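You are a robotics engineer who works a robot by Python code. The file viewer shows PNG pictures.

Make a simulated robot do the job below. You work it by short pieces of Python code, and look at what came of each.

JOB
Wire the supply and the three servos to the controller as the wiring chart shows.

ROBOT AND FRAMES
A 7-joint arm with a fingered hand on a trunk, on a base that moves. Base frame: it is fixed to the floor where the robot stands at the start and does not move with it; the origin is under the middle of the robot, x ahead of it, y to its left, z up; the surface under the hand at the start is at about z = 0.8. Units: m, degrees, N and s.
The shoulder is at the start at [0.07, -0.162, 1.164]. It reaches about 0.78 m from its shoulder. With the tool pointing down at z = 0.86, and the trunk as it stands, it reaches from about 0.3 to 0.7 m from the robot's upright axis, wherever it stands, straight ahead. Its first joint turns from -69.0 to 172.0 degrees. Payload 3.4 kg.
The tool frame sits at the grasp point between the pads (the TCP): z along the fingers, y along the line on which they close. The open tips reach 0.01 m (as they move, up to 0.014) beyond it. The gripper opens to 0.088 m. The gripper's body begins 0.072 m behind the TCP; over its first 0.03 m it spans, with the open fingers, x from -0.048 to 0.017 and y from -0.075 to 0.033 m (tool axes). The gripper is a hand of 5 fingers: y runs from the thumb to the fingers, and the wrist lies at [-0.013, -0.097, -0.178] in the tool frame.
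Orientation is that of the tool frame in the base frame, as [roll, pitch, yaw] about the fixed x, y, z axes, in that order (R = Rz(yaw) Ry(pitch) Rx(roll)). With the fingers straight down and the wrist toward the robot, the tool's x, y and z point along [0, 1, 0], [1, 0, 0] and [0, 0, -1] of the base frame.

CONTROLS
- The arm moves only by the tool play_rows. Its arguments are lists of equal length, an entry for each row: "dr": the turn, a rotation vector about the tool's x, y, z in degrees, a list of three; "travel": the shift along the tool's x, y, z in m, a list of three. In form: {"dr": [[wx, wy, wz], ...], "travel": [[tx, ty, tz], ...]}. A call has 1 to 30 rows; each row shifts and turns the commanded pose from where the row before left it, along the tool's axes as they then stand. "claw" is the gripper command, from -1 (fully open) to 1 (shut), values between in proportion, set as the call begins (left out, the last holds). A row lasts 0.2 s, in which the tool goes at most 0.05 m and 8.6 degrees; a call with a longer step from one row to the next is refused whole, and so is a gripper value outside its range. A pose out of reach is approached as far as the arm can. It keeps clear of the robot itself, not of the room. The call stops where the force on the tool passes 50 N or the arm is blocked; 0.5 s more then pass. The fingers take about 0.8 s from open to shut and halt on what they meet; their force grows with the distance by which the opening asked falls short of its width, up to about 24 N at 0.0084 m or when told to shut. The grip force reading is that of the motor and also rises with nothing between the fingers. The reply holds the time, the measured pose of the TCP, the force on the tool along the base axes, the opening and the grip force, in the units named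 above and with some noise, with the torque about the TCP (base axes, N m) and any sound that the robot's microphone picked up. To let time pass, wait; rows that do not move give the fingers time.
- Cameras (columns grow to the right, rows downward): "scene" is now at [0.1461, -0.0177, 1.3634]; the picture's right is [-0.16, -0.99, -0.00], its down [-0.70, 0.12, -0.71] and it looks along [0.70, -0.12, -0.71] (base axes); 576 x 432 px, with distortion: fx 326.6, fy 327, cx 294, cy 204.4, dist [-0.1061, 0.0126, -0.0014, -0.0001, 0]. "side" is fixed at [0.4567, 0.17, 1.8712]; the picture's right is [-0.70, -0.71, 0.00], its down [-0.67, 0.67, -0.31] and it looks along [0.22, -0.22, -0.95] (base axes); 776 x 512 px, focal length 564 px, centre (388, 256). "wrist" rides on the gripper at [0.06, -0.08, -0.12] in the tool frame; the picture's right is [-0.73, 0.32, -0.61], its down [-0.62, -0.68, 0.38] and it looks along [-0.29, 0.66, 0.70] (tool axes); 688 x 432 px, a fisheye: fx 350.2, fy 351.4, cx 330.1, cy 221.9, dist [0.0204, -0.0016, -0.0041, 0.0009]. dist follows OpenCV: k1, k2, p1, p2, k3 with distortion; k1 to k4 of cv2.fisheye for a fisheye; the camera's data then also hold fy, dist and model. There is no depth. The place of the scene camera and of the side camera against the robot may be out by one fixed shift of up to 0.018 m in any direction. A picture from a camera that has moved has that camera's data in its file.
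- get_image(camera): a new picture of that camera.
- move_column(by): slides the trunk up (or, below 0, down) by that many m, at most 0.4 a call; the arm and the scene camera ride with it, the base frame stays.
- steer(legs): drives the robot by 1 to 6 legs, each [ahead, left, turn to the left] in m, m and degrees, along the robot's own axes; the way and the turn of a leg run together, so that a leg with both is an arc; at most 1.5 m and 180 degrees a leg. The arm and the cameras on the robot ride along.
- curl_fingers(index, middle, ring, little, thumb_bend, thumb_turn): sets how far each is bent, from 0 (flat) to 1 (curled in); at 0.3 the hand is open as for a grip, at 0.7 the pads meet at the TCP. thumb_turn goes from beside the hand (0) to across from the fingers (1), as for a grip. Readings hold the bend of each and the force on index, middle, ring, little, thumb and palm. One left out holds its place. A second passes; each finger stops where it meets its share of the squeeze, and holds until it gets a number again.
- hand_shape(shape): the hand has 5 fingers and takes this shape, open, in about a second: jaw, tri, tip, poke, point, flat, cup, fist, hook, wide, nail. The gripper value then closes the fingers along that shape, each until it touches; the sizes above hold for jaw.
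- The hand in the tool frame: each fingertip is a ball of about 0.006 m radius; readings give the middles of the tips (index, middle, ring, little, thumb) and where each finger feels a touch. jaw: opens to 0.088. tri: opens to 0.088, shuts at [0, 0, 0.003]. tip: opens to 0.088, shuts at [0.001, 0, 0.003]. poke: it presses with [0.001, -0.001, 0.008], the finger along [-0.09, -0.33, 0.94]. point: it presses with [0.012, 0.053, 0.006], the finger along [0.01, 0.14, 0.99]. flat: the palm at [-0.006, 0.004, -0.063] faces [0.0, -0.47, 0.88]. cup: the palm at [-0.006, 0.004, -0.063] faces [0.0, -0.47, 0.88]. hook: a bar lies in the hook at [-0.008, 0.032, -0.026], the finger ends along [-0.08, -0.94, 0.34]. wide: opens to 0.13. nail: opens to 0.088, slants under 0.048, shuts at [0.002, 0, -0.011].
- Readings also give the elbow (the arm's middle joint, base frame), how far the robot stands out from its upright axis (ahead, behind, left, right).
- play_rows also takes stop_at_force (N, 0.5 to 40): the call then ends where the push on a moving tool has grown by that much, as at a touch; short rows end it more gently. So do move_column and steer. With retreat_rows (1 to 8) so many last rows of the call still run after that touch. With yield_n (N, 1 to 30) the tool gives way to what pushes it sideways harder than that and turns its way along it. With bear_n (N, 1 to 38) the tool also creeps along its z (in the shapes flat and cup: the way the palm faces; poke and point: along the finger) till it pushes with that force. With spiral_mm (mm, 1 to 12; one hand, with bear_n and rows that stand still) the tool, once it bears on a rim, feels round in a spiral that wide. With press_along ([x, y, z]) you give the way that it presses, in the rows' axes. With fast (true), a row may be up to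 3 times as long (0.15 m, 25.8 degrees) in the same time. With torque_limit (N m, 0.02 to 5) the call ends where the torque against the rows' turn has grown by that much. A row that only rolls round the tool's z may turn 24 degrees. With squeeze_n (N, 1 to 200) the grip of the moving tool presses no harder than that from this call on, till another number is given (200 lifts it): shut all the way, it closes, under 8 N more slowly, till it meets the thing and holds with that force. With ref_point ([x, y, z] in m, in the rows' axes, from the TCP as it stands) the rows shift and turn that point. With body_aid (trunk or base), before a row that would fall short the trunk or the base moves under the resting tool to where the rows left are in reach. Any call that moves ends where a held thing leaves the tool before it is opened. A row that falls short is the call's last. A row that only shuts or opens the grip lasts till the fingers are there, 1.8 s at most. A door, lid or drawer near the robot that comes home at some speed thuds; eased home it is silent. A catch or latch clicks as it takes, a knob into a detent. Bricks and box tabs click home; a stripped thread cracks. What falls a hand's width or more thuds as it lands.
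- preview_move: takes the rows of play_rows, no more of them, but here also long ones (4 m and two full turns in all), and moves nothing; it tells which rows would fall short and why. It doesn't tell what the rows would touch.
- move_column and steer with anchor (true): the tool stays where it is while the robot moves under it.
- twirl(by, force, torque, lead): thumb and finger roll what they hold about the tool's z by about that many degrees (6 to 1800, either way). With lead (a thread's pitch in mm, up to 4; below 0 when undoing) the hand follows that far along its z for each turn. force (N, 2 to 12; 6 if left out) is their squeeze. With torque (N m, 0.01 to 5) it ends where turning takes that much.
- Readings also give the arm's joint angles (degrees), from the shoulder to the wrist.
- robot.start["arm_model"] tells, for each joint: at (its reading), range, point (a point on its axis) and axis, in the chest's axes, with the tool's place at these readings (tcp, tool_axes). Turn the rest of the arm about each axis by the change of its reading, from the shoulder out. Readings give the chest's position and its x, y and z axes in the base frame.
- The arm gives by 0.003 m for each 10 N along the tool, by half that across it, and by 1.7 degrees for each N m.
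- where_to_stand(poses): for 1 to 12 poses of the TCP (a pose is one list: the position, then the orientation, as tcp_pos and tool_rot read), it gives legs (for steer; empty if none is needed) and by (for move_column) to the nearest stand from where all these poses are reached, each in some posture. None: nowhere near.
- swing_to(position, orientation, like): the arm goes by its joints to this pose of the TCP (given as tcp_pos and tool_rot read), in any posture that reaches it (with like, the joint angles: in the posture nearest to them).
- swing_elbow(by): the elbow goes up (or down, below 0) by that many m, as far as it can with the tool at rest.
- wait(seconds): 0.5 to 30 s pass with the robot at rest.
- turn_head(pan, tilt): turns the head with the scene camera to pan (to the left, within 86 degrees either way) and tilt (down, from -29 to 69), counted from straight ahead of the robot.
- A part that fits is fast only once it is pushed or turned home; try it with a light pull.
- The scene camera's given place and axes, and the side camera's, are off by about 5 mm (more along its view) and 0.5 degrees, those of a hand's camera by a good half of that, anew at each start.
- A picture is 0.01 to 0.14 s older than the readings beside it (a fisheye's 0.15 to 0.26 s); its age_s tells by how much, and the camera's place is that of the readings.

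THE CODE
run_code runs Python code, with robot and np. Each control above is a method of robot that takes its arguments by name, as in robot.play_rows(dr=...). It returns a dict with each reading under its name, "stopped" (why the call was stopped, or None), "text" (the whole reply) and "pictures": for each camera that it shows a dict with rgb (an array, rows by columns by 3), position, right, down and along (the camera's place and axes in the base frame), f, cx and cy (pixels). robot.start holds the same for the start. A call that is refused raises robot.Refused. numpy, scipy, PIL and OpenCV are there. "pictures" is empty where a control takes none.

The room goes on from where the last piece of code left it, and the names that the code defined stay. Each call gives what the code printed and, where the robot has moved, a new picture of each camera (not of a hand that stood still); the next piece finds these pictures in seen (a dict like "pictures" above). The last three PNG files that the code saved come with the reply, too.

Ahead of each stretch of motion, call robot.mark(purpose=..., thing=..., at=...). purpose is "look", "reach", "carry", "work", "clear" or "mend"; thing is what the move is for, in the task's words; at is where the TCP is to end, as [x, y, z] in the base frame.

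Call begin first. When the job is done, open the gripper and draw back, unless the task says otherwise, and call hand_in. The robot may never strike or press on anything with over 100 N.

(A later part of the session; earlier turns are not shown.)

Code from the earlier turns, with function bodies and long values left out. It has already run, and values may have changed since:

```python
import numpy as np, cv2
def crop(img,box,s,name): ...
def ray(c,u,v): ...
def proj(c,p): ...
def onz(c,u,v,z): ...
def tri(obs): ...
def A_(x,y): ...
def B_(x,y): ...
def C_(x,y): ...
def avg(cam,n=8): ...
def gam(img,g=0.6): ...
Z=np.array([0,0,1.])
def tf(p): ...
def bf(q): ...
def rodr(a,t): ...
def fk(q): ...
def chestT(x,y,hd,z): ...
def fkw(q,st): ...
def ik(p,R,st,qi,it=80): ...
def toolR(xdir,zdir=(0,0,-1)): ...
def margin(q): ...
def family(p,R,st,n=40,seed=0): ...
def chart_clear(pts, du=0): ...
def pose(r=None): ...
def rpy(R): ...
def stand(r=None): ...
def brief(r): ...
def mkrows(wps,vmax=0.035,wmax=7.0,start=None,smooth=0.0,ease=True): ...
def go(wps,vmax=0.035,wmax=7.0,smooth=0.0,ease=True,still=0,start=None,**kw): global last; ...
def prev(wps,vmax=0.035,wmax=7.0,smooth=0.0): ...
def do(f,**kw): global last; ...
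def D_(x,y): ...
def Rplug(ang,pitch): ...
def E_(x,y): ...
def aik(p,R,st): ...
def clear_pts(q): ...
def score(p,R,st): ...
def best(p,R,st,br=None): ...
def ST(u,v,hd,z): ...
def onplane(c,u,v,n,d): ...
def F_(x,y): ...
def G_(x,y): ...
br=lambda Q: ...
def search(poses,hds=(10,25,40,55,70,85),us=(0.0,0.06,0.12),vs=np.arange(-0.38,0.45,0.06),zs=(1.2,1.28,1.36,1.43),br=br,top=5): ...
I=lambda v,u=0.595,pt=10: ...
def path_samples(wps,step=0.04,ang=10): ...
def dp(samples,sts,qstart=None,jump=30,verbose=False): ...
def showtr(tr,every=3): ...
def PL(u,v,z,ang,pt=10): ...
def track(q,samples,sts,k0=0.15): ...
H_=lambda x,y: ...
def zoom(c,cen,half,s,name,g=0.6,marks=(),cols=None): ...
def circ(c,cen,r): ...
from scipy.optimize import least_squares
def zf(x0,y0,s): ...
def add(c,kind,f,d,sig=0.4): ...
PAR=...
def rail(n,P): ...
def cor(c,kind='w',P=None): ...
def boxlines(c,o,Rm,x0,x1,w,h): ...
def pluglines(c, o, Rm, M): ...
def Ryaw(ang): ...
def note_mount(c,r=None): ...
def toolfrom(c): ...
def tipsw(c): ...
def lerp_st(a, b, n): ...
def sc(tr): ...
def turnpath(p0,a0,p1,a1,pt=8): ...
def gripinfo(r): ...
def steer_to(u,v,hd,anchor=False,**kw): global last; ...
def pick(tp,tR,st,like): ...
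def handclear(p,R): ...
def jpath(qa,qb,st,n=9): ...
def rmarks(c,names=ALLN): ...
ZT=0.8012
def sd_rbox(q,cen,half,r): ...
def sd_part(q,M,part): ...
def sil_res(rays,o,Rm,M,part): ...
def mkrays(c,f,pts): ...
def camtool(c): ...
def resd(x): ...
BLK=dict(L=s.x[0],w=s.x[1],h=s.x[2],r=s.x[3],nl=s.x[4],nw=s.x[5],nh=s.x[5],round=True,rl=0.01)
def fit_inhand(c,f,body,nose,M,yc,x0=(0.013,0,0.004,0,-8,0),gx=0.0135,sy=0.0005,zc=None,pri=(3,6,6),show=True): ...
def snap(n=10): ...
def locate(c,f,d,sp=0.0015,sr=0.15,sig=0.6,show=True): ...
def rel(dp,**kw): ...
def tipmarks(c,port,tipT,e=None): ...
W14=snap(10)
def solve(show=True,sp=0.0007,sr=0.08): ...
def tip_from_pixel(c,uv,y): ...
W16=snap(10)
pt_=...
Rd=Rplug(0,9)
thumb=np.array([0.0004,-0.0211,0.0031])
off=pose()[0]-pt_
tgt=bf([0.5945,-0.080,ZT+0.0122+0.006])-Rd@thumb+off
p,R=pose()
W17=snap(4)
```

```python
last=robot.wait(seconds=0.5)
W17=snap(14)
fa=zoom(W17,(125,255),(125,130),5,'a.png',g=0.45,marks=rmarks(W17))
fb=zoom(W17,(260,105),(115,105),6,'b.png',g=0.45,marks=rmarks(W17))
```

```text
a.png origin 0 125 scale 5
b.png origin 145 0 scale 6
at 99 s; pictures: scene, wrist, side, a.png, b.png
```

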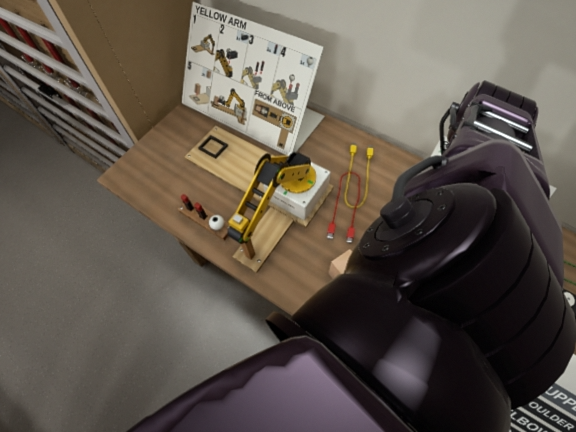

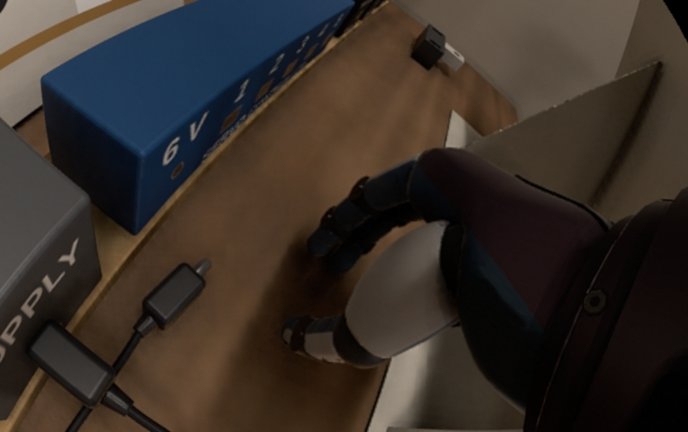

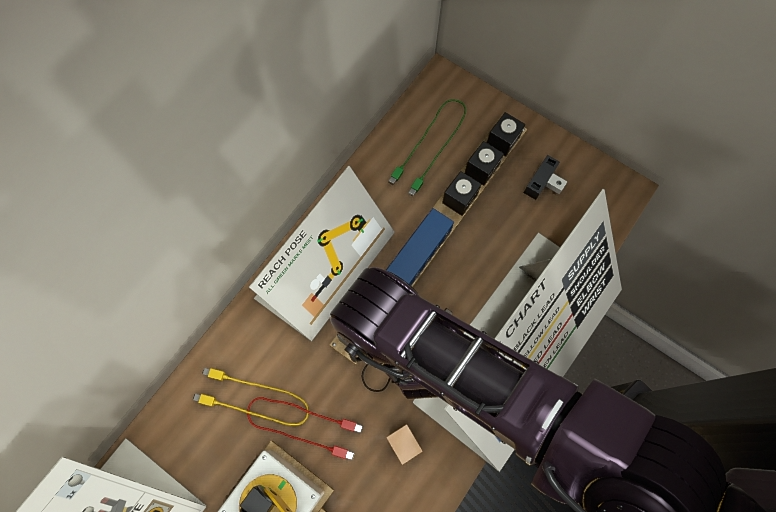

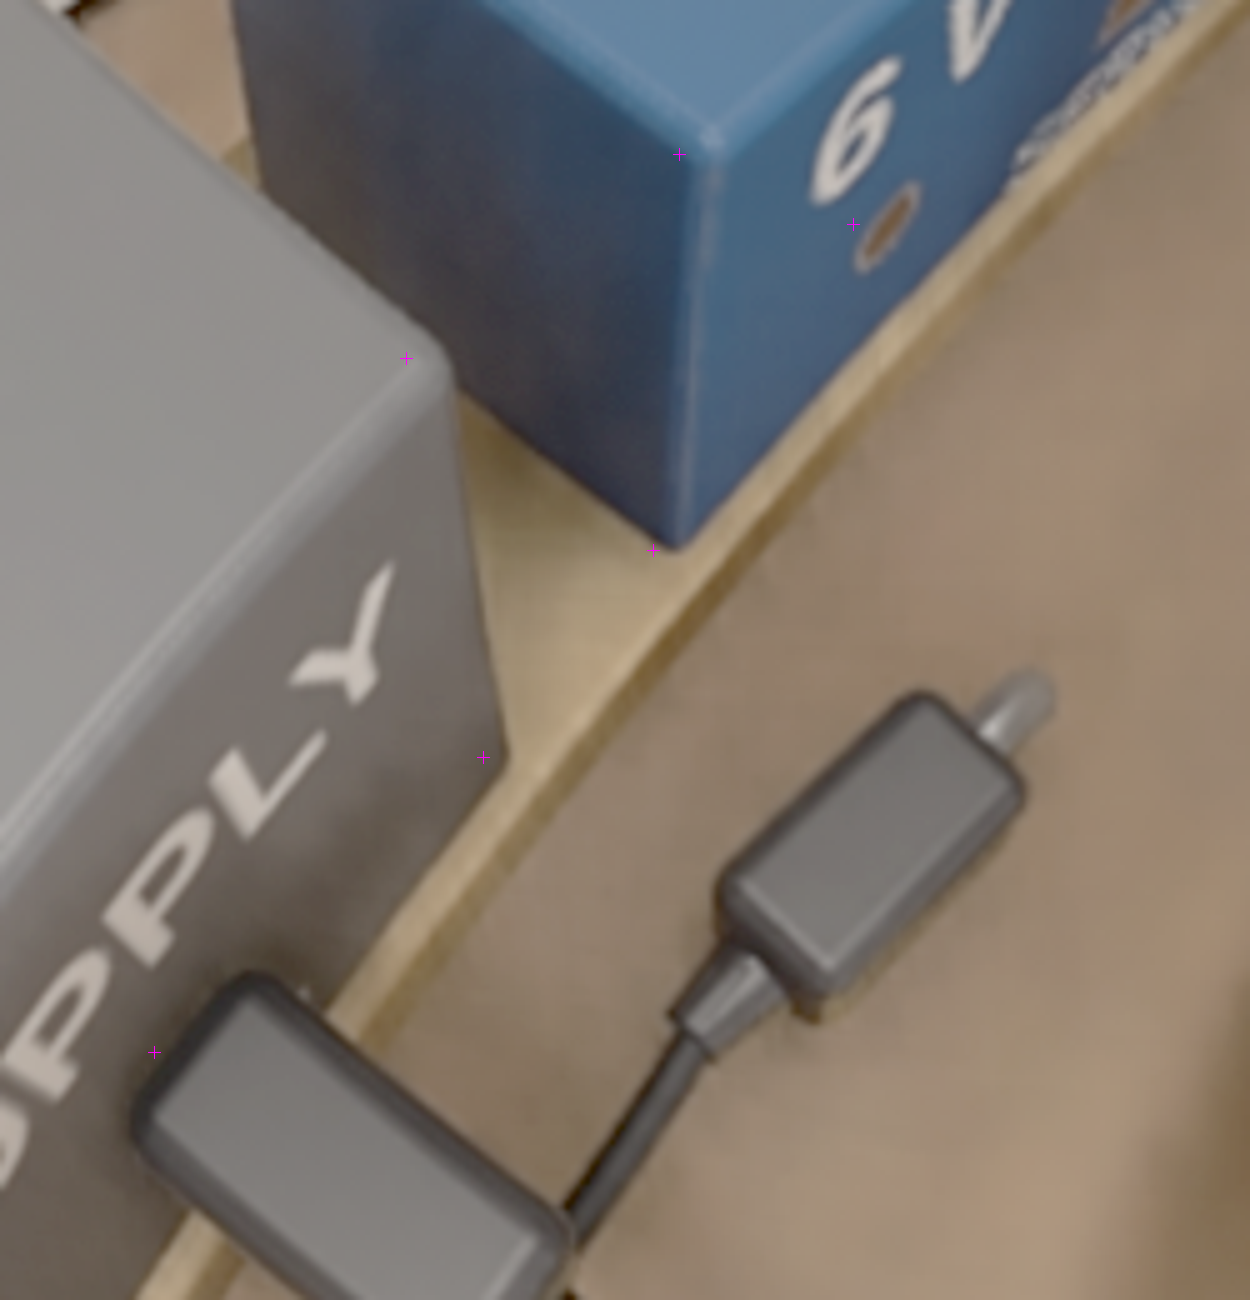

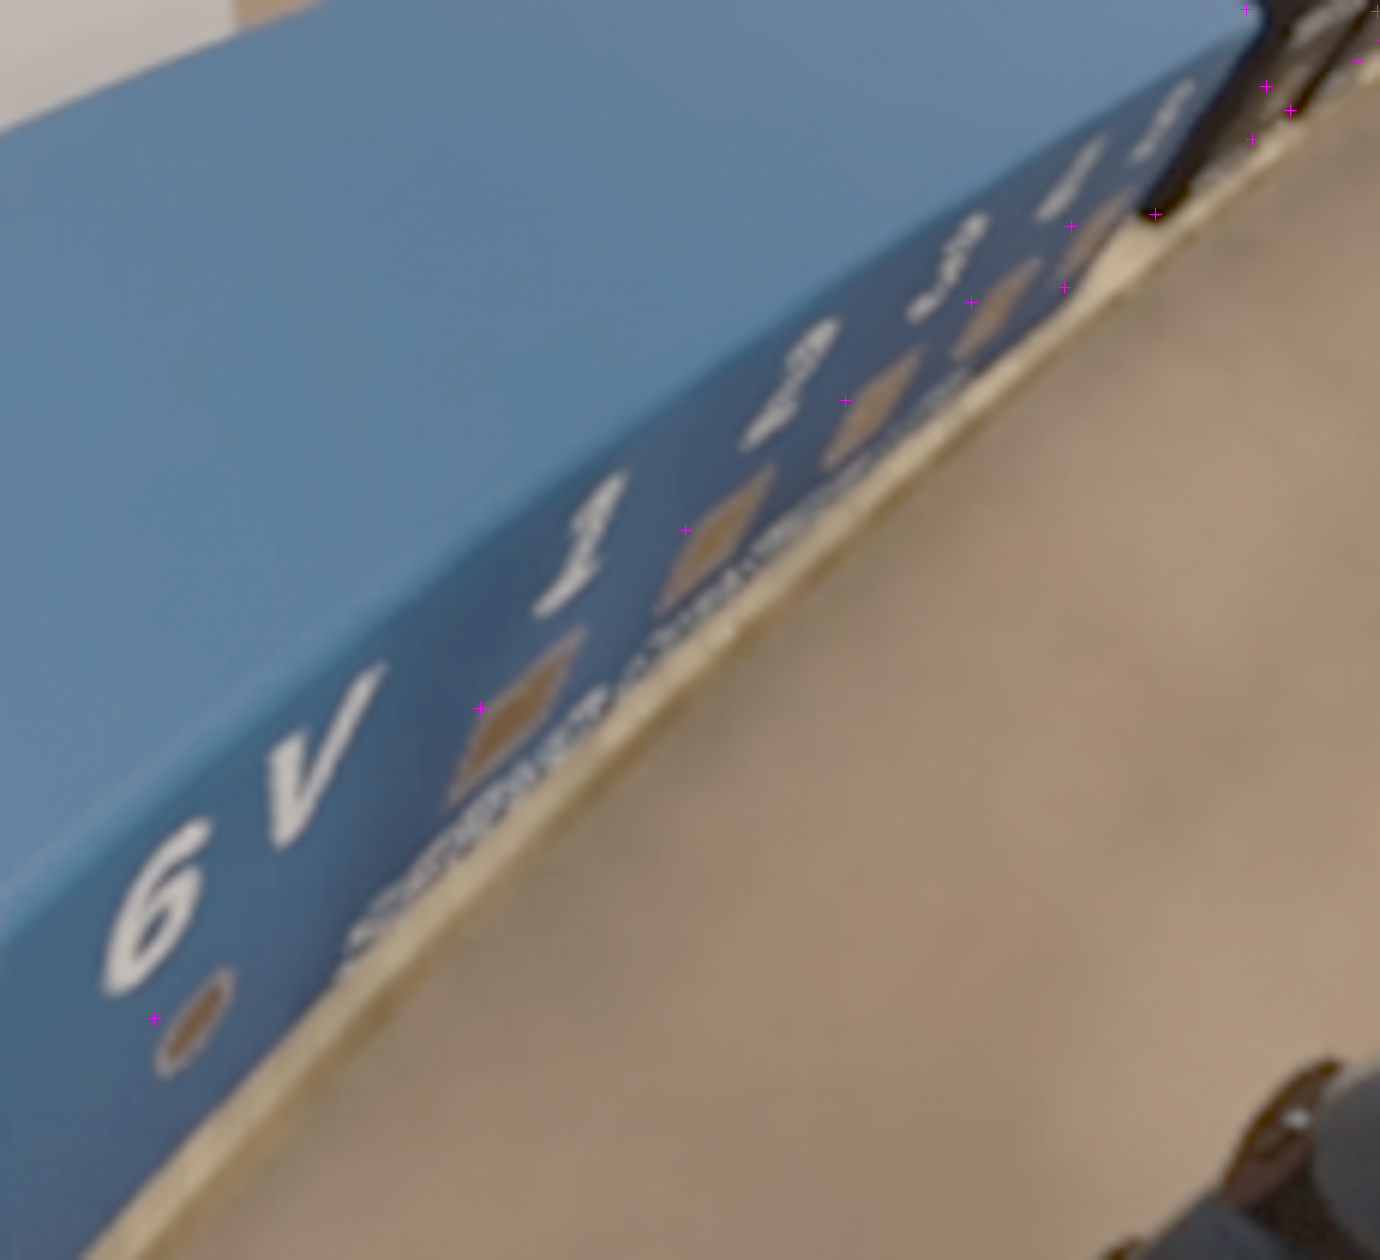

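```python
W17['lag']=3; W14['lag']=2; W16['lag']=2
d17a=dict(ctl_TFL=(710,152),ctl_BFL=(677,558),sup_TFR=(450,350),sup_BFR=(512,760),p6=(888,228))
d17b=dict(p1=(516,717),p2=(716,540),p3=(872,409),p4=(994,311),p5=(1095,235),ctl_TFR=(1266,15),ctl_BFR=(1082,293),sh_BFL=(1160,224))
add(W17,'w',fa,d17a,0.6); add(W17,'w',fb,d17b,0.5)
add(W16,'w',zf(40,100,3.4),dict(sup_TBR=(222,250),sup_TFR=(505,457),sup_TFL=(197,876),sup_BFL=(236,925),ctl_TBL=(323,176),ctl_TFL=(579,362),ctl_BFL=(517,507)),0.7)
solve()
idn=lambda x,y:np.array([x,y])
dd={**{k:fa(*v) for k,v in d17a.items()},**{k:fb(*v) for k,v in d17b.items()}}
e,pt_,Rt_=locate(W17,idn,dd,sp=0.002)
def fit_table(e,f,body,nose,M,x0):
    B=mkrays(e,f,body); N=mkrays(e,f,nose)
    def res(x):
        o=bf([x[0]/1000,x[1]/1000,ZT+M['h']/2]); Rm=Ryaw(x[2]); return np.r_[sil_res(B,o,Rm,M,'b'),sil_res(N,o,Rm,M,'n')]/0.0002
    s=least_squares(res,[x0[0]*1000,x0[1]*1000,x0[2]],jac='3-point',loss='soft_l1',f_scale=2); print('front centre, angle',s.x.round(2),'rms',np.sqrt(np.mean(s.fun**2)).round(2))
    return bf([s.x[0]/1000,s.x[1]/1000,ZT+M['h']/2]),s.x[2]
o2,a2=fit_table(e,fa,[(922,688),(820,780),(722,878),(714,920),(820,1020),(925,915),(1026,797),(1005,755)],[(985,700),(1030,668),(1057,700),(1030,735)],BLK,(0.585,-0.097,-105))
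print('rail edge',tf(onz(e,*fa(700,590),PAR['zb'])),'tcp vision',tf(pt_),'reading',tf(pose()[0]))
```

```text
rms 0.8179248026341994
th 0.0641±0.1008; uf 0.6144±0.0005; ub 0.6622±0.0006; zb 0.8146±0.0009; ctl_t 0.8626±0.0009; sup_t 0.8670±0.0009; sv_t 0.8645±0.0009; zp 0.8331±0.0009; zp6 0.8327±0.0010; zps 0.8332±0.0010; zpv 0.8332±0.0009; sup_L -0.0046±0.0008; sup_R -0.0685±0.0007; ctl_L -0.0895±0.0007; ctl_R -0.3077±0.0006; sh_L -0.3483±0.0005; sv_w 0.0553±0.0002; sv_d 0.0817±0.0003; v6 -0.1132±0.0007; v1 -0.1526±0.0007; dv 0.0329±0.0001; wx 0.0001±0.0004; wy 0.0014±0.0005; wz 0.0037±0.0011; wa 0.1458±0.0955; wb 0.2864±0.0989; wc -0.2092±0.0916; sx -0.0075±0.0045; sy -0.0124±0.0053; sz 0.0088±0.0034; sa -0.4447±0.2795; sb 0.2594±0.2413; sc -0.2457±0.1229
[('sh_TBR', 'w', array([1.5, 0.2])), ('sup_TFL', 's', array([-1.4, -1.1])), ('f_r2', 's', array([-0.1, -1.4])), ('sup_TFR', 'w', array([0.5, 2.2])), ('ctl_TFL', 'w', array([1.3, 0.1])), ('sh_BFL', 'w', array([1.9, 0. ])), ('sup_TFR', 'w', array([-1.3, -0.6]))]
tips [array([0.4, 0.3]), array([ 0.1, -0.8]), array([0.9, 1. ]), array([-1.4, -0.9]), array([ 1.3, -1.3]), array([-0.1,  2.5])]
[[-0.2  0.3  0.8 -0.3  0.2  0.6]
 [ 0.9  0.3 -0.2  0.1 -0.3  0.6]
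 [ 0.5  0.3  1.2  0.1 -0.3 -1.5]
 [ 0.5 -0.8 -0.3 -0.6 -0.2 -0. ]
 [-0.6  0.7 -0.3  0.2 -0.  -0.3]
 [ 0.2  0.1 -0.3 -0.2  0.  -0. ]
 [-0.4 -0.3  0.6  0.   0.2  0.9]
 [ 0.3 -0.   0.1  0.3 -0.3 -2.5]
 [-0.4 -1.2 -0.7 -0.1  0.3 -0.2]
 [ 0.8  0.5 -0.8 -0.6 -1.2  0.4]
 [-0.4  0.1 -1.2  0.1  0.4  0.4]]
camera shift uvz mm [ 1.47  0.52 -1.  ] turn [-0.16 -0.17  0.1 ] res px [ 1.3  0.2  0.3 -0.5 -0.2  0.8 -0.1  0.1 -0.6 -0.4 -0.6 -0.6 -0.3 -0.5
 -0.2 -0.3 -0.1 -0.1 -0.6  0.   0.   0.3  0.1  0.4  1.9 -0.1]
front centre, angle [587.36 -93.5  -97.8 ] rms 3.17
rail edge [ 0.6111 -0.0882  0.8146] tcp vision [ 0.541  -0.1159  0.8162] reading [ 0.5386 -0.1153  0.8167]
at 99 s; pictures: none, as the robot has not moved
```

```python
Rk=Rplug(0,16)
robot.mark(purpose='mend',thing='black lead, second plug: hook it clear of the rail',at=bf([0.601,-0.077,0.812]).tolist())
go([(pose()[0]+0.025*Z,None),(bf([0.575,-0.083,0.862]),Rk)],vmax=0.025,smooth=0.5)
do('hand_shape',shape='poke'); print(last['fingertips'])
it=np.array(last['fingertips'][0])
tgt=bf([0.601,-0.077,0.826])-Rk@it
go([(tgt+bf([-0.004,0,0.012]),Rk),(tgt,Rk)],vmax=0.015,smooth=0.4,still=3); print(last['fingertips'])
W18=snap(10); t18=tipsw(W18)
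fa=zoom(W18,(240,260),(125,130),5,'a.png',g=0.45,marks=rmarks(W18)+[circ(cor(W18),t18[0],0.006)]+pluglines(cor(W18),o2,Ryaw(a2),BLK))
```

```text
t 100.3 stop None tcp(uvz) [ 0.5741 -0.0817  0.8615] x [0.9617 0.0017 0.274 ] z [ 0.274   0.0005 -0.9617]
  F(uvz) [ 0.7  0.4 -0.1] T [-0.02  0.    0.02] w 0.0299 ff 0.2 [0.0, 0.0, 0.0, 0.1, 0.1, 0.1] q [38.8, 77.0, -121.9, 102.6, 52.2, -58.4, -134.1] elb [ 0.583  -0.0267  1.2804] chest [ 0.1159 -0.0416  1.3624]
  > joints allow a turn about the tool's z of: [80.0, -60.0]
t 101.9 stop None tcp(uvz) [ 0.5741 -0.082   0.8636] x [0.9617 0.0017 0.274 ] z [ 0.274   0.0005 -0.9617]
  F(uvz) [0.4 0.2 0.6] T [0.   0.   0.02] w 0.0001 ff 0.1 [0.1, 0.0, 0.0, 0.0, 0.0, 0.1] q [38.8, 77.1, -121.9, 102.9, 52.0, -58.5, -134.0] elb [ 0.583  -0.0267  1.2804] chest [ 0.1158 -0.0415  1.3624]
[[0.001, 0.0047, 0.0042], [-0.0076, -0.0027, -0.034], [-0.0207, -0.0059, -0.042], [-0.0308, -0.0071, -0.046], [0.0097, 0.0023, -0.0337]]
t 104.0 stop None tcp(uvz) [ 0.5989 -0.0716  0.8307] x [0.9617 0.0017 0.274 ] z [ 0.274   0.0022 -0.9617]
  F(uvz) [-0.2 -0.2 -0.2] T [-0.01  0.   -0.01] w 0.0001 ff 0.1 [0.0, 0.0, 0.1, 0.0, 0.0, 0.0] q [36.8, 71.3, -121.4, 90.3, 57.8, -52.9, -140.1] elb [ 0.5786 -0.0089  1.2578] chest [ 0.1159 -0.0415  1.3624]
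  > mean force: [-0.05, -0.22, 0.01]
  > joints allow a turn about the tool's z of: [80.0, -80.0]
[[0.0024, -0.001, 0.0012], [-0.0087, -0.0024, -0.0411], [-0.0205, -0.0055, -0.0465], [-0.0313, -0.0072, -0.0525], [0.0057, -0.004, -0.0353]]
a.png origin 115 130 scale 5
at 104 s; pictures: scene, wrist, side, a.png
```

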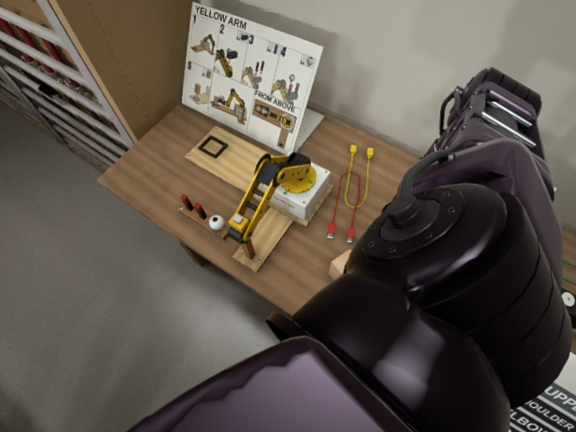

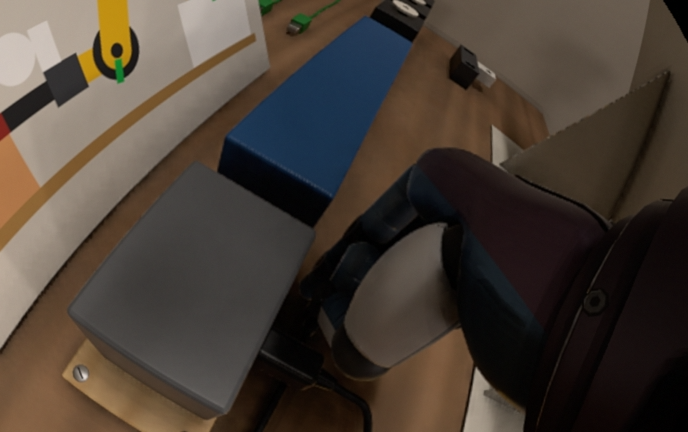

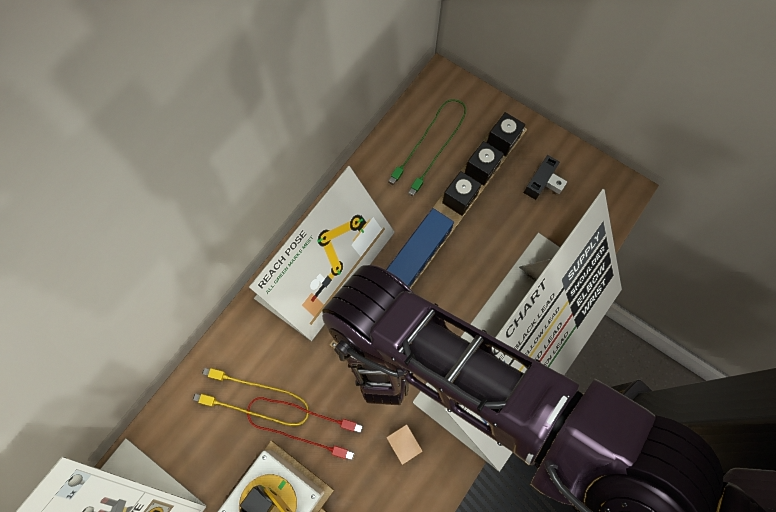

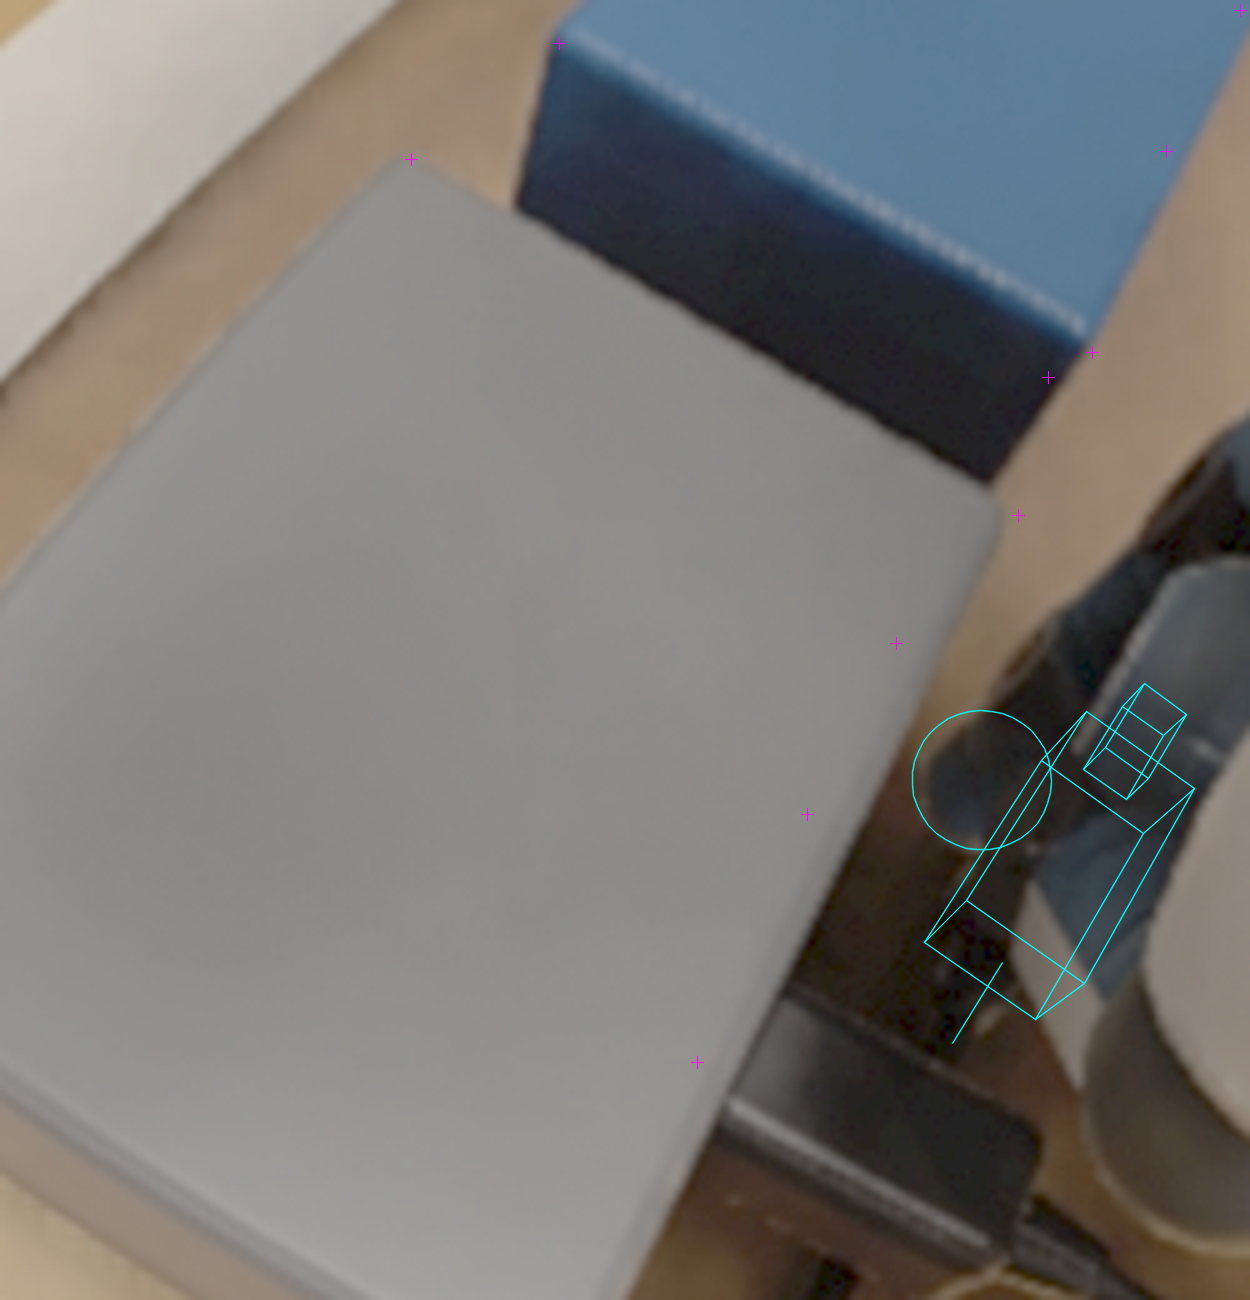

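```python
p,R=pose()
go([(p+bf([0.002,-0.008,-0.008]),None),(p+bf([0.002,-0.008,-0.0195]),None)],vmax=0.005,stop_at_force=4)
if not last['stopped']:
    p,R=pose()
    go([(p+bf([-0.066,-0.012,0]),None)],vmax=0.008,still=3)
W18=snap(8); crop(gam(W18['rgb'],0.55),(40,100,440,432),3.4,'a.png')
```

```text
t 105.5 stop None tcp(uvz) [ 0.6014 -0.0803  0.8096] x [0.9627 0.0067 0.2706] z [ 0.2706  0.0019 -0.9627]
  F(uvz) [-0.3  0.2  0.6] T [0.01 0.01 0.02] w 0.0001 ff 0.0 [0.0, 0.0, 0.0, 0.0, 0.0, 0.0] q [33.8, 67.9, -121.5, 84.6, 59.2, -49.3, -140.6] elb [ 0.5692 -0.0001  1.2381] chest [ 0.1159 -0.0415  1.3624]
  > joints allow a turn about the tool's z of: [80.0, -110.0]
t 108.2 stop None tcp(uvz) [ 0.5354 -0.0931  0.8085] x [ 0.9627 -0.0034  0.2706] z [ 0.2706 -0.0009 -0.9627]
  F(uvz) [-0.  -0.8  1. ] T [-0.02  0.    0.02] w 0.0001 ff 0.0 [0.0, 0.0, 0.0, 0.0, 0.0, 0.0] q [30.3, 65.2, -121.1, 94.8, 50.0, -54.5, -124.8] elb [ 0.5612 -0.0014  1.2214] chest [ 0.1157 -0.0415  1.3624]
  > mean force: [0.15, -0.11, 0.23]
  > joints allow a turn about the tool's z of: [90.0, -60.0]
at 108 s; pictures: scene, wrist, side, a.png
```

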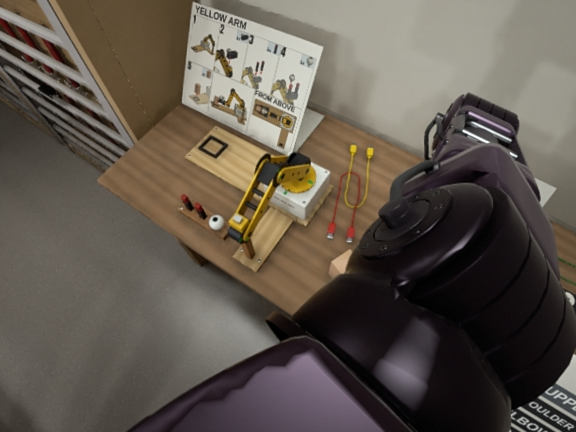

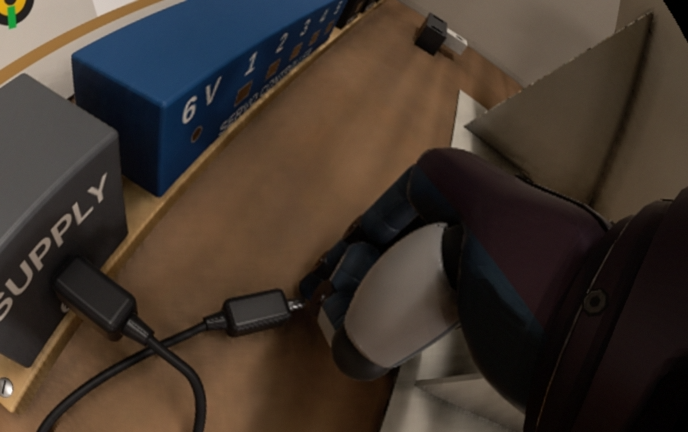

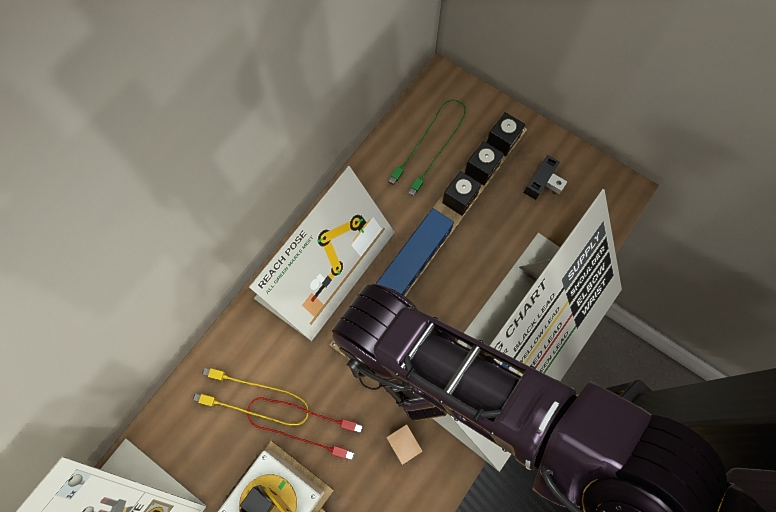

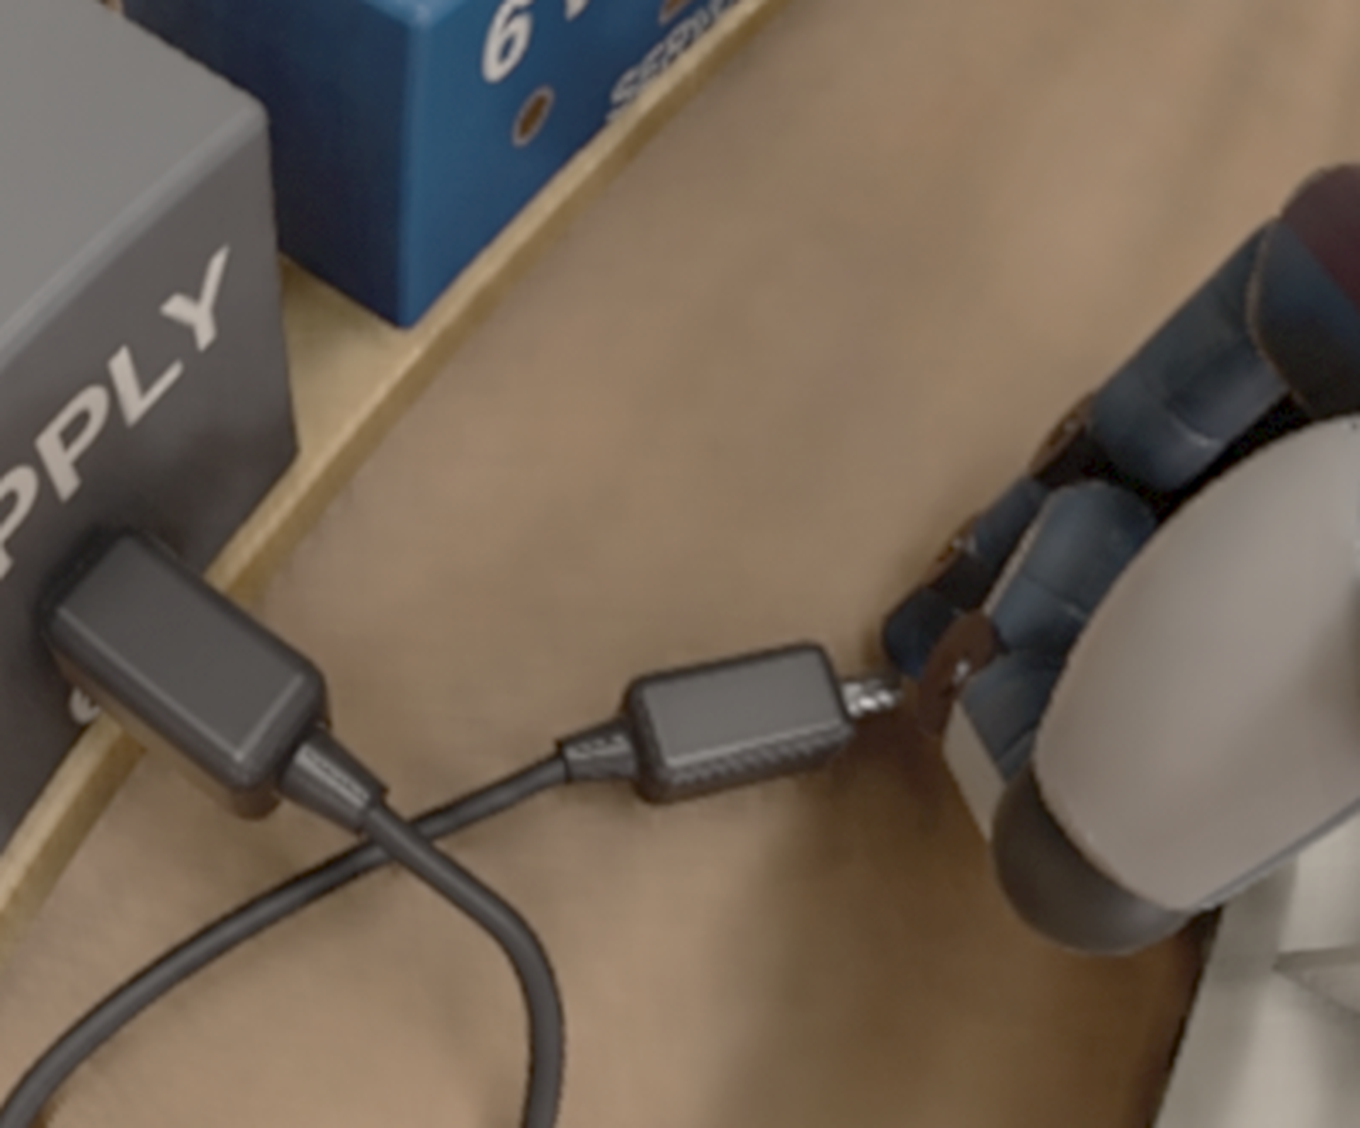

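```python
f=zf(40,100,3.4)
d18=dict(ctl_TFL=(420,14),ctl_BFL=(405,333),sup_TFR=(268,104),sup_BFR=(302,452),p6=(533,116))
dd={k:f(*v) for k,v in d18.items()}; dd.update(ctl_TBL=np.array([72.5,56.]),sup_TBR=np.array([23.,72.]),p1=np.array([243.,94.]))
e,pt_,Rt_=locate(W18,idn,dd,sp=0.002)
o2,a2=fit_table(e,f,[(640,676),(730,658),(815,641),(835,672),(852,738),(750,775),(660,803),(636,780),(626,700)],[(860,682),(895,678),(903,695),(865,718)],BLK,(0.545,-0.085,-137))
B=mkrays(e,f,[(135,533),(220,592),(318,668),(328,710),(275,805),(245,818),(150,735),(45,630),(42,595)])
s=least_squares(lambda x:sil_res(B,bf([x[0]/1000,x[1]/1000,PAR['zps']]),Ryaw(0),BLK,'b')/0.0002,[613,-36.5],jac='3-point'); print('seated plug front',s.x,'face',PAR['uf'],tf(rail('psup',PAR)))
def grasp_pose(o,a,pitch=8,back=0.0135,z=None):
    R=Rplug(a,pitch); g=o-back*Ryaw(a)[:,0]; g[2]=z or 0.8075; return g-R@np.array([0,-0.001,0.003]),R
g2,Rg2=grasp_pose(o2,a2%360,back=0.014)
st=stand(); print(tf(g2))
wp=[pose(),(pose()[0]+0.03*Z,pose()[1])]+turnpath(bf([0.545,-0.09,0.86]),350,g2+0.045*Z,a2%360)+[(g2,Rg2)]
sm=path_samples(wp,0.03,10); showtr(track(last['joint angles'],sm,st),3); print([handclear(*s) for s in sm[::2]])
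```

```text
camera shift uvz mm [ 0.06 -0.58 -1.24] turn [-0.07 -0.22  0.1 ] res px [ 1.1  2.   1.  -0.5 -0.4  0.4  0.2 -0.2 -0.8  0.8 -1.7 -1.2  0.7 -0.4
 -0.8 -1. ]
front centre, angle [ 546.99  -78.94 -137.3 ] rms 3.75
seated plug front [614.549  -36.5838] face 0.614415260239812 [ 0.6142 -0.0366  0.8332]
[ 0.5569 -0.0684  0.8105]
    0 [  30.   65. -120.   95.   50.  -55. -125.] 0.075 26 [ 0.56 -0.    1.22]
    3 [  33.   75. -118.  103.   56.  -55. -133.] 0.082 26 [ 0.58 -0.03  1.27]
    6 [  34.   80. -113.   96.   83.  -49. -145.] 0.129 27 [ 0.59 -0.04  1.29]
    9 [  30.   80. -109.   87.  110.  -46. -152.] 0.167 20 [ 0.59 -0.04  1.29]
    12 [  23.   80. -104.   78.  137.  -46. -159.] 0.169 13 [ 0.59 -0.05  1.29]
    15 [  13.   80.  -99.   72.  163.  -48. -163.] 0.151 1 [ 0.58 -0.06  1.28]
    18 [ -38.   76.  -38.   68.  164.  -50. -151.] 0.147 0 [ 0.57 -0.11  1.28]
    21 [ -44.   65.  -21.   62.  157.  -51. -140.] 0.143 7 [ 0.54 -0.14  1.24]
    22 [ -37.   60.  -23.   54.  152.  -55. -139.] 0.133 12 [ 0.53 -0.14  1.21]
[(-0.004, 0.052), (0.026, 0.052), (0.051, 0.037), (0.051, 0.03), (0.05, 0.024), (0.049, 0.022), (0.049, 0.022), (0.048, 0.024), (0.048, 0.011), (0.047, 0.001), (0.047, 0.0), (0.002, 0.0)]
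at 108 s; pictures: none, as the robot has not moved
```

```python
up=PL(0.565,-0.085,0.905,345,8)
qa=track(last['joint angles'],path_samples([pose(),up],0.03,8),st)[-1][0]; print(qa.round(0))
for zz in (0.88,0.91):
  hov=(g2+(zz-g2[2])*Z,Rg2)
  for like in ([20,95,-95,80,0,45,30],[50,100,-120,80,10,40,20]):
    qb,ok=ik(*hov,st,like); print(ok,qb.round(0)); jpath(qa,qb,st,7)
sm=path_samples([hov,(g2,Rg2),(g2+0.04*Z,Rg2)]+turnpath(g2+0.04*Z,223,bf([0.56,-0.115,0.85]),360)[1:]+[I(-0.114,0.595,8)],0.03,10)
showtr(track(qb,sm,st),3)
```

```text
[  39.   88. -114.  106.   72.  -57. -148.]
True [  13.   84. -110.   75.   29.   49.   11.]
      [ 0.565 -0.085  0.905] x [ 0.96 -0.26  0.14] z [ 0.13 -0.04 -0.99] cl 0.124 hand (0.096, 0.039) elb [ 0.59 -0.06  1.33]
      [ 0.601 -0.07   0.879] x [ 0.75 -0.6   0.27] z [ 0.4   0.09 -0.91] cl 0.141 hand (0.068, 0.004) elb [ 0.59 -0.06  1.32]
      [ 0.623 -0.057  0.863] x [ 0.46 -0.87  0.17] z [ 0.55  0.13 -0.82] cl 0.157 hand (0.049, 0.0) elb [ 0.59 -0.06  1.32]
      [ 0.63  -0.049  0.853] x [ 0.13 -0.99 -0.03] z [ 0.58  0.1  -0.81] cl 0.172 hand (0.039, 0.0) elb [ 0.59 -0.06  1.32]
      [ 0.619 -0.046  0.85 ] x [-0.22 -0.96 -0.17] z [ 0.48  0.05 -0.88] cl 0.186 hand (0.037, 0.0) elb [ 0.59 -0.07  1.31]
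      [ 0.593 -0.051  0.857] x [-0.53 -0.84 -0.13] z [ 0.25 -0.01 -0.97] cl 0.177 hand (0.046, 0.0) elb [ 0.59 -0.07  1.31]
      [ 0.557 -0.068  0.88 ] x [-0.73 -0.67  0.14] z [-0.1  -0.09 -0.99] cl 0.165 hand (0.071, 0.001) elb [ 0.59 -0.07  1.31]
True [  43.   81. -147.   75.   39.   52.    5.]
      [ 0.565 -0.085  0.905] x [ 0.96 -0.26  0.14] z [ 0.13 -0.04 -0.99] cl 0.124 hand (0.096, 0.039) elb [ 0.59 -0.06  1.33]
      [ 0.593 -0.075  0.878] x [ 0.75 -0.6   0.26] z [ 0.38  0.08 -0.92] cl 0.138 hand (0.066, 0.002) elb [ 0.59 -0.06  1.32]
      [ 0.612 -0.068  0.86 ] x [ 0.46 -0.87  0.18] z [ 0.52  0.1  -0.85] cl 0.154 hand (0.046, 0.0) elb [ 0.59 -0.06  1.32]
      [ 0.618 -0.062  0.849] x [ 0.12 -0.99 -0.  ] z [ 0.55  0.07 -0.83] cl 0.168 hand (0.035, 0.0) elb [ 0.59 -0.06  1.31]
      [ 0.609 -0.058  0.846] x [-0.22 -0.97 -0.13] z [ 0.45  0.02 -0.89] cl 0.182 hand (0.033, 0.0) elb [ 0.59 -0.05  1.31]
      [ 0.587 -0.06   0.855] x [-0.53 -0.84 -0.1 ] z [ 0.23 -0.03 -0.97] cl 0.179 hand (0.044, 0.0) elb [ 0.59 -0.05  1.31]
      [ 0.557 -0.068  0.88 ] x [-0.73 -0.67  0.14] z [-0.1  -0.09 -0.99] cl 0.165 hand (0.071, 0.001) elb [ 0.59 -0.05  1.3 ]
True [  15.   90. -110.   82.   25.   48.   12.]
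      [ 0.565 -0.085  0.905] x [ 0.96 -0.26  0.14] z [ 0.13 -0.04 -0.99] cl 0.124 hand (0.096, 0.039) elb [ 0.59 -0.06  1.33]
      [ 0.601 -0.07   0.884] x [ 0.75 -0.6   0.27] z [ 0.4   0.1  -0.91] cl 0.14 hand (0.072, 0.009) elb [ 0.59 -0.06  1.33]
      [ 0.623 -0.058  0.873] x [ 0.45 -0.88  0.16] z [ 0.56  0.13 -0.82] cl 0.156 hand (0.059, 0.0) elb [ 0.59 -0.07  1.33]
      [ 0.63  -0.049  0.869] x [ 0.12 -0.99 -0.04] z [ 0.58  0.11 -0.81] cl 0.172 hand (0.054, 0.0) elb [ 0.59 -0.07  1.33]
      [ 0.619 -0.046  0.87 ] x [-0.22 -0.96 -0.18] z [ 0.48  0.06 -0.87] cl 0.188 hand (0.057, 0.0) elb [ 0.59 -0.07  1.33]
      [ 0.592 -0.051  0.883] x [-0.53 -0.84 -0.13] z [ 0.25 -0.   -0.97] cl 0.19 hand (0.071, 0.005) elb [ 0.59 -0.08  1.33]
      [ 0.557 -0.068  0.91 ] x [-0.73 -0.67  0.14] z [-0.1  -0.09 -0.99] cl 0.18 hand (0.101, 0.031) elb [ 0.59 -0.08  1.34]
True [  45.   91. -140.   82.   25.   48.   13.]
      [ 0.565 -0.085  0.905] x [ 0.96 -0.26  0.14] z [ 0.13 -0.04 -0.99] cl 0.124 hand (0.096, 0.039) elb [ 0.59 -0.06  1.33]
      [ 0.602 -0.069  0.885] x [ 0.75 -0.6   0.27] z [ 0.41  0.1  -0.91] cl 0.141 hand (0.073, 0.008) elb [ 0.59 -0.06  1.33]
      [ 0.625 -0.056  0.874] x [ 0.46 -0.87  0.17] z [ 0.56  0.14 -0.82] cl 0.157 hand (0.06, 0.0) elb [ 0.59 -0.07  1.33]
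      [ 0.632 -0.047  0.87 ] x [ 0.13 -0.99 -0.04] z [ 0.59  0.11 -0.8 ] cl 0.174 hand (0.056, 0.0) elb [ 0.59 -0.07  1.33]
      [ 0.621 -0.044  0.872] x [-0.21 -0.96 -0.18] z [ 0.48  0.06 -0.87] cl 0.189 hand (0.058, 0.0) elb [ 0.59 -0.07  1.33]
      [ 0.594 -0.05   0.883] x [-0.53 -0.84 -0.13] z [ 0.25 -0.   -0.97] cl 0.189 hand (0.072, 0.006) elb [ 0.59 -0.08  1.34]
      [ 0.557 -0.068  0.91 ] x [-0.73 -0.67  0.14] z [-0.1  -0.09 -0.99] cl 0.18 hand (0.101, 0.031) elb [ 0.59 -0.08  1.34]
    0 [  44.   91. -138.   82.   25.   48.   13.] 0.18 9 [ 0.59 -0.08  1.34]
    3 [  26.   72. -136.   63.   46.   57.    4.] 0.144 11 [ 0.57 -0.04  1.25]
    6 [  26.   76. -132.   67.   41.   54.    5.] 0.151 15 [ 0.58 -0.05  1.27]
    9 [  33.   76. -132.   66.   15.   51.    5.] 0.141 15 [ 0.58 -0.04  1.27]
    12 [  41.   76. -134.   71.  -12.   45.    6.] 0.15 13 [ 0.58 -0.03  1.28]
    15 [  48.   76. -138.   79.  -42.   40.   12.] 0.174 9 [ 0.59 -0.02  1.28]
    18 [  54.   75. -143.   88.  -76.   37.   25.] 0.154 4 [ 0.59 -0.01  1.29]
    21 [  52.   74. -143.   97. -113.   41.   40.] 0.114 4 [ 0.59 -0.01  1.28]
    24 [  44.   72. -138.   89. -114.   39.   32.] 0.134 9 [ 0.58 -0.01  1.27]
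at 108 s; pictures: none, as the robot has not moved
```

```python
robot.mark(purpose='reach',thing='black lead, second plug',at=g2.tolist())
go([(pose()[0]+bf([0.004,0,0.03]),None),PL(0.565,-0.085,0.95,330,6)],vmax=0.035,smooth=0.5)
do('hand_shape',shape='tri')
qa=np.array(last['joint angles']); hov=(g2+(0.945-g2[2])*Z,Rg2)
qb,ok=ik(*hov,stand(),[15,97,-100,88,20,46,14]); print(ok,qb.round(0)); jpath(qa,qb,stand(),7)
try: do('swing_to',position=hov[0].tolist(),orientation=rpy(hov[1]),like=qb.tolist())
except robot.Refused as ex: print('refused',ex)
```

```text
t 110.1 stop None tcp(uvz) [ 0.5645 -0.0858  0.9515] x [ 0.862  -0.4957  0.1063] z [ 0.0921 -0.053  -0.9943]
  F(uvz) [ 0.6 -0.3  0.2] T [-0.02  0.01  0.04] w 0.0001 ff 0.0 [0.0, 0.0, 0.0, 0.1, 0.1, 0.0] q [43.5, 98.1, -110.3, 108.9, 87.2, -60.4, -152.3] elb [ 0.5845 -0.093   1.3697] chest [ 0.1146 -0.0423  1.3623]
  > joints allow a turn about the tool's z of: [170.0, -90.0]
t 111.0 stop None tcp(uvz) [ 0.5644 -0.0861  0.9514] x [ 0.8627 -0.4941  0.108 ] z [ 0.0937 -0.0537 -0.9942]
  F(uvz) [ 0.9 -0.1  0.5] T [ 0.02  0.01 -0.02] w 0.0777 ff 0.1 [0.0, 0.0, 0.1, 0.1, 0.0, 0.0] q [43.5, 98.0, -110.4, 108.9, 87.0, -60.4, -152.2] elb [ 0.5823 -0.0904  1.3647] chest [ 0.1146 -0.0423  1.3623]
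True [  12.   97. -105.   88.   22.   47.   14.]
      [ 0.564 -0.087  0.953] x [ 0.86 -0.5   0.11] z [ 0.1  -0.05 -0.99] cl 0.165 hand (0.077, 0.079) elb [ 0.58 -0.09  1.37]
      [ 0.616 -0.076  0.931] x [ 0.59 -0.76  0.27] z [ 0.44  0.02 -0.9 ] cl 0.173 hand (0.117, 0.047) elb [ 0.58 -0.09  1.37]
      [ 0.649 -0.063  0.921] x [ 0.28 -0.95  0.16] z [ 0.62  0.05 -0.78] cl 0.182 hand (0.089, 0.035) elb [ 0.58 -0.09  1.37]
      [ 0.659 -0.049  0.915] x [-0.01 -1.   -0.07] z [ 0.65  0.05 -0.76] cl 0.193 hand (0.078, 0.028) elb [ 0.59 -0.09  1.37]
      [ 0.644 -0.041  0.913] x [-0.29 -0.93 -0.23] z [ 0.54  0.04 -0.84] cl 0.203 hand (0.084, 0.028) elb [ 0.59 -0.09  1.37]
      [ 0.607 -0.045  0.921] x [-0.56 -0.81 -0.17] z [ 0.28  0.01 -0.96] cl 0.207 hand (0.104, 0.038) elb [ 0.59 -0.09  1.37]
      [ 0.557 -0.068  0.945] x [-0.73 -0.67  0.14] z [-0.1  -0.09 -0.99] cl 0.201 hand (0.106, 0.066) elb [ 0.59 -0.09  1.37]
t 114.3 stop None tcp(uvz) [ 0.5566 -0.0698  0.946 ] x [-0.7291 -0.6705  0.1374] z [-0.1024 -0.0917 -0.9905]
  F(uvz) [-0.5  0.2 -1.3] T [0.01 0.03 0.  ] w 0.0865 ff 0.0 [0.0, 0.0, 0.1, 0.0, 0.1, 0.0] q [9.9, 96.2, -104.1, 87.4, 24.0, 47.3, 12.4] elb [ 0.5867 -0.0835  1.3731] chest [ 0.1144 -0.0404  1.3697]
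at 114 s; pictures: scene, wrist, side
```

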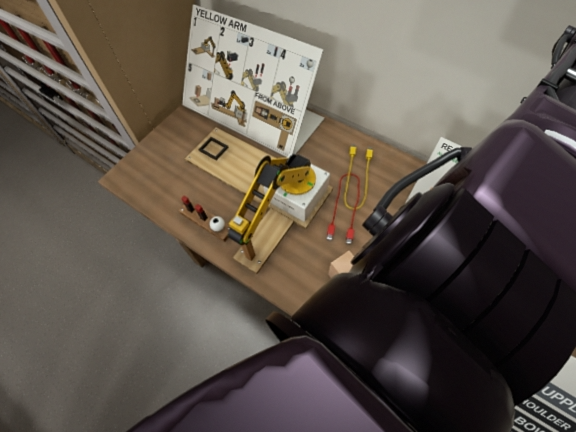

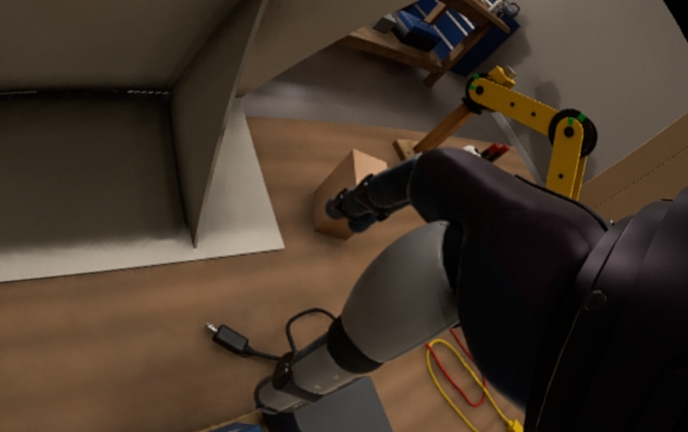

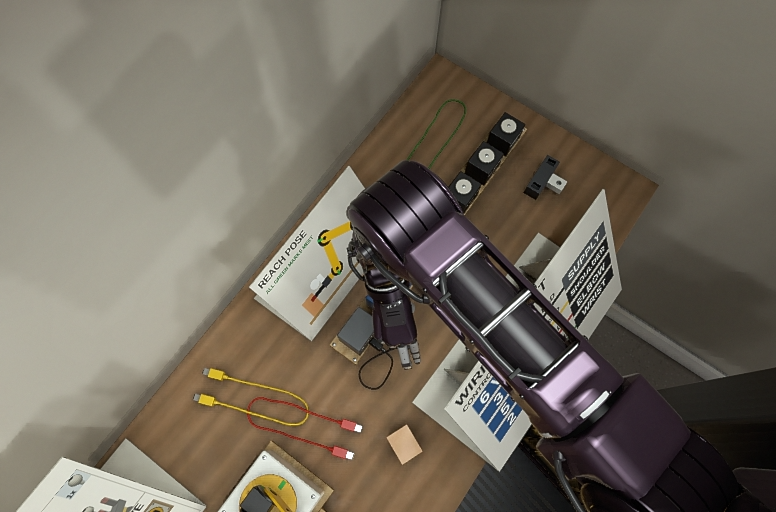

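```python
go([(g2+0.022*Z,Rg2)],vmax=0.03,claw=0.36,still=3); print(last['fingertips'])
W19=snap(10); t19=tipsw(W19); c=cor(W19)
fa=zoom(W19,(290,290),(65,60),10,'a.png',g=0.45,marks=[circ(c,t19[i],0.006) for i in (0,1,4)])
print([proj(c,o2+Ryaw(a2)[:,0]*t) for t in (0.0096,0,-0.0255)])
```

```text
t 116.0 stop None tcp(uvz) [ 0.5566 -0.0683  0.8309] x [-0.7227 -0.6763  0.1426] z [-0.1029 -0.0987 -0.9898]
  F(uvz) [-0.2 -0.9 -0.3] T [-0.03 -0.04 -0.01] w 0.0273 ff 0.0 [0.1, 0.0, 0.1, 0.0, 0.0, 0.0] q [5.6, 72.9, -104.6, 59.5, 30.2, 53.2, 12.2] elb [ 0.5674 -0.0617  1.2518] chest [ 0.1142 -0.0404  1.3697]
  > mean force: [0.15, 0.14, -0.2]
  > joints allow a turn about the tool's z of: [120.0, -200.0]
[[0.0075, 0.0187, 0.0023], [-0.0072, 0.0182, 0.0032], [-0.0215, -0.0063, -0.047], [-0.0311, -0.0072, -0.0523], [0.0001, -0.0191, 0.0023]]
a.png origin 225 230 scale 10
[array([253.6982, 273.054 ]), array([270.3697, 284.0796]), array([313.4796, 311.6586])]
at 116 s; pictures: scene, wrist, side, a.png
```

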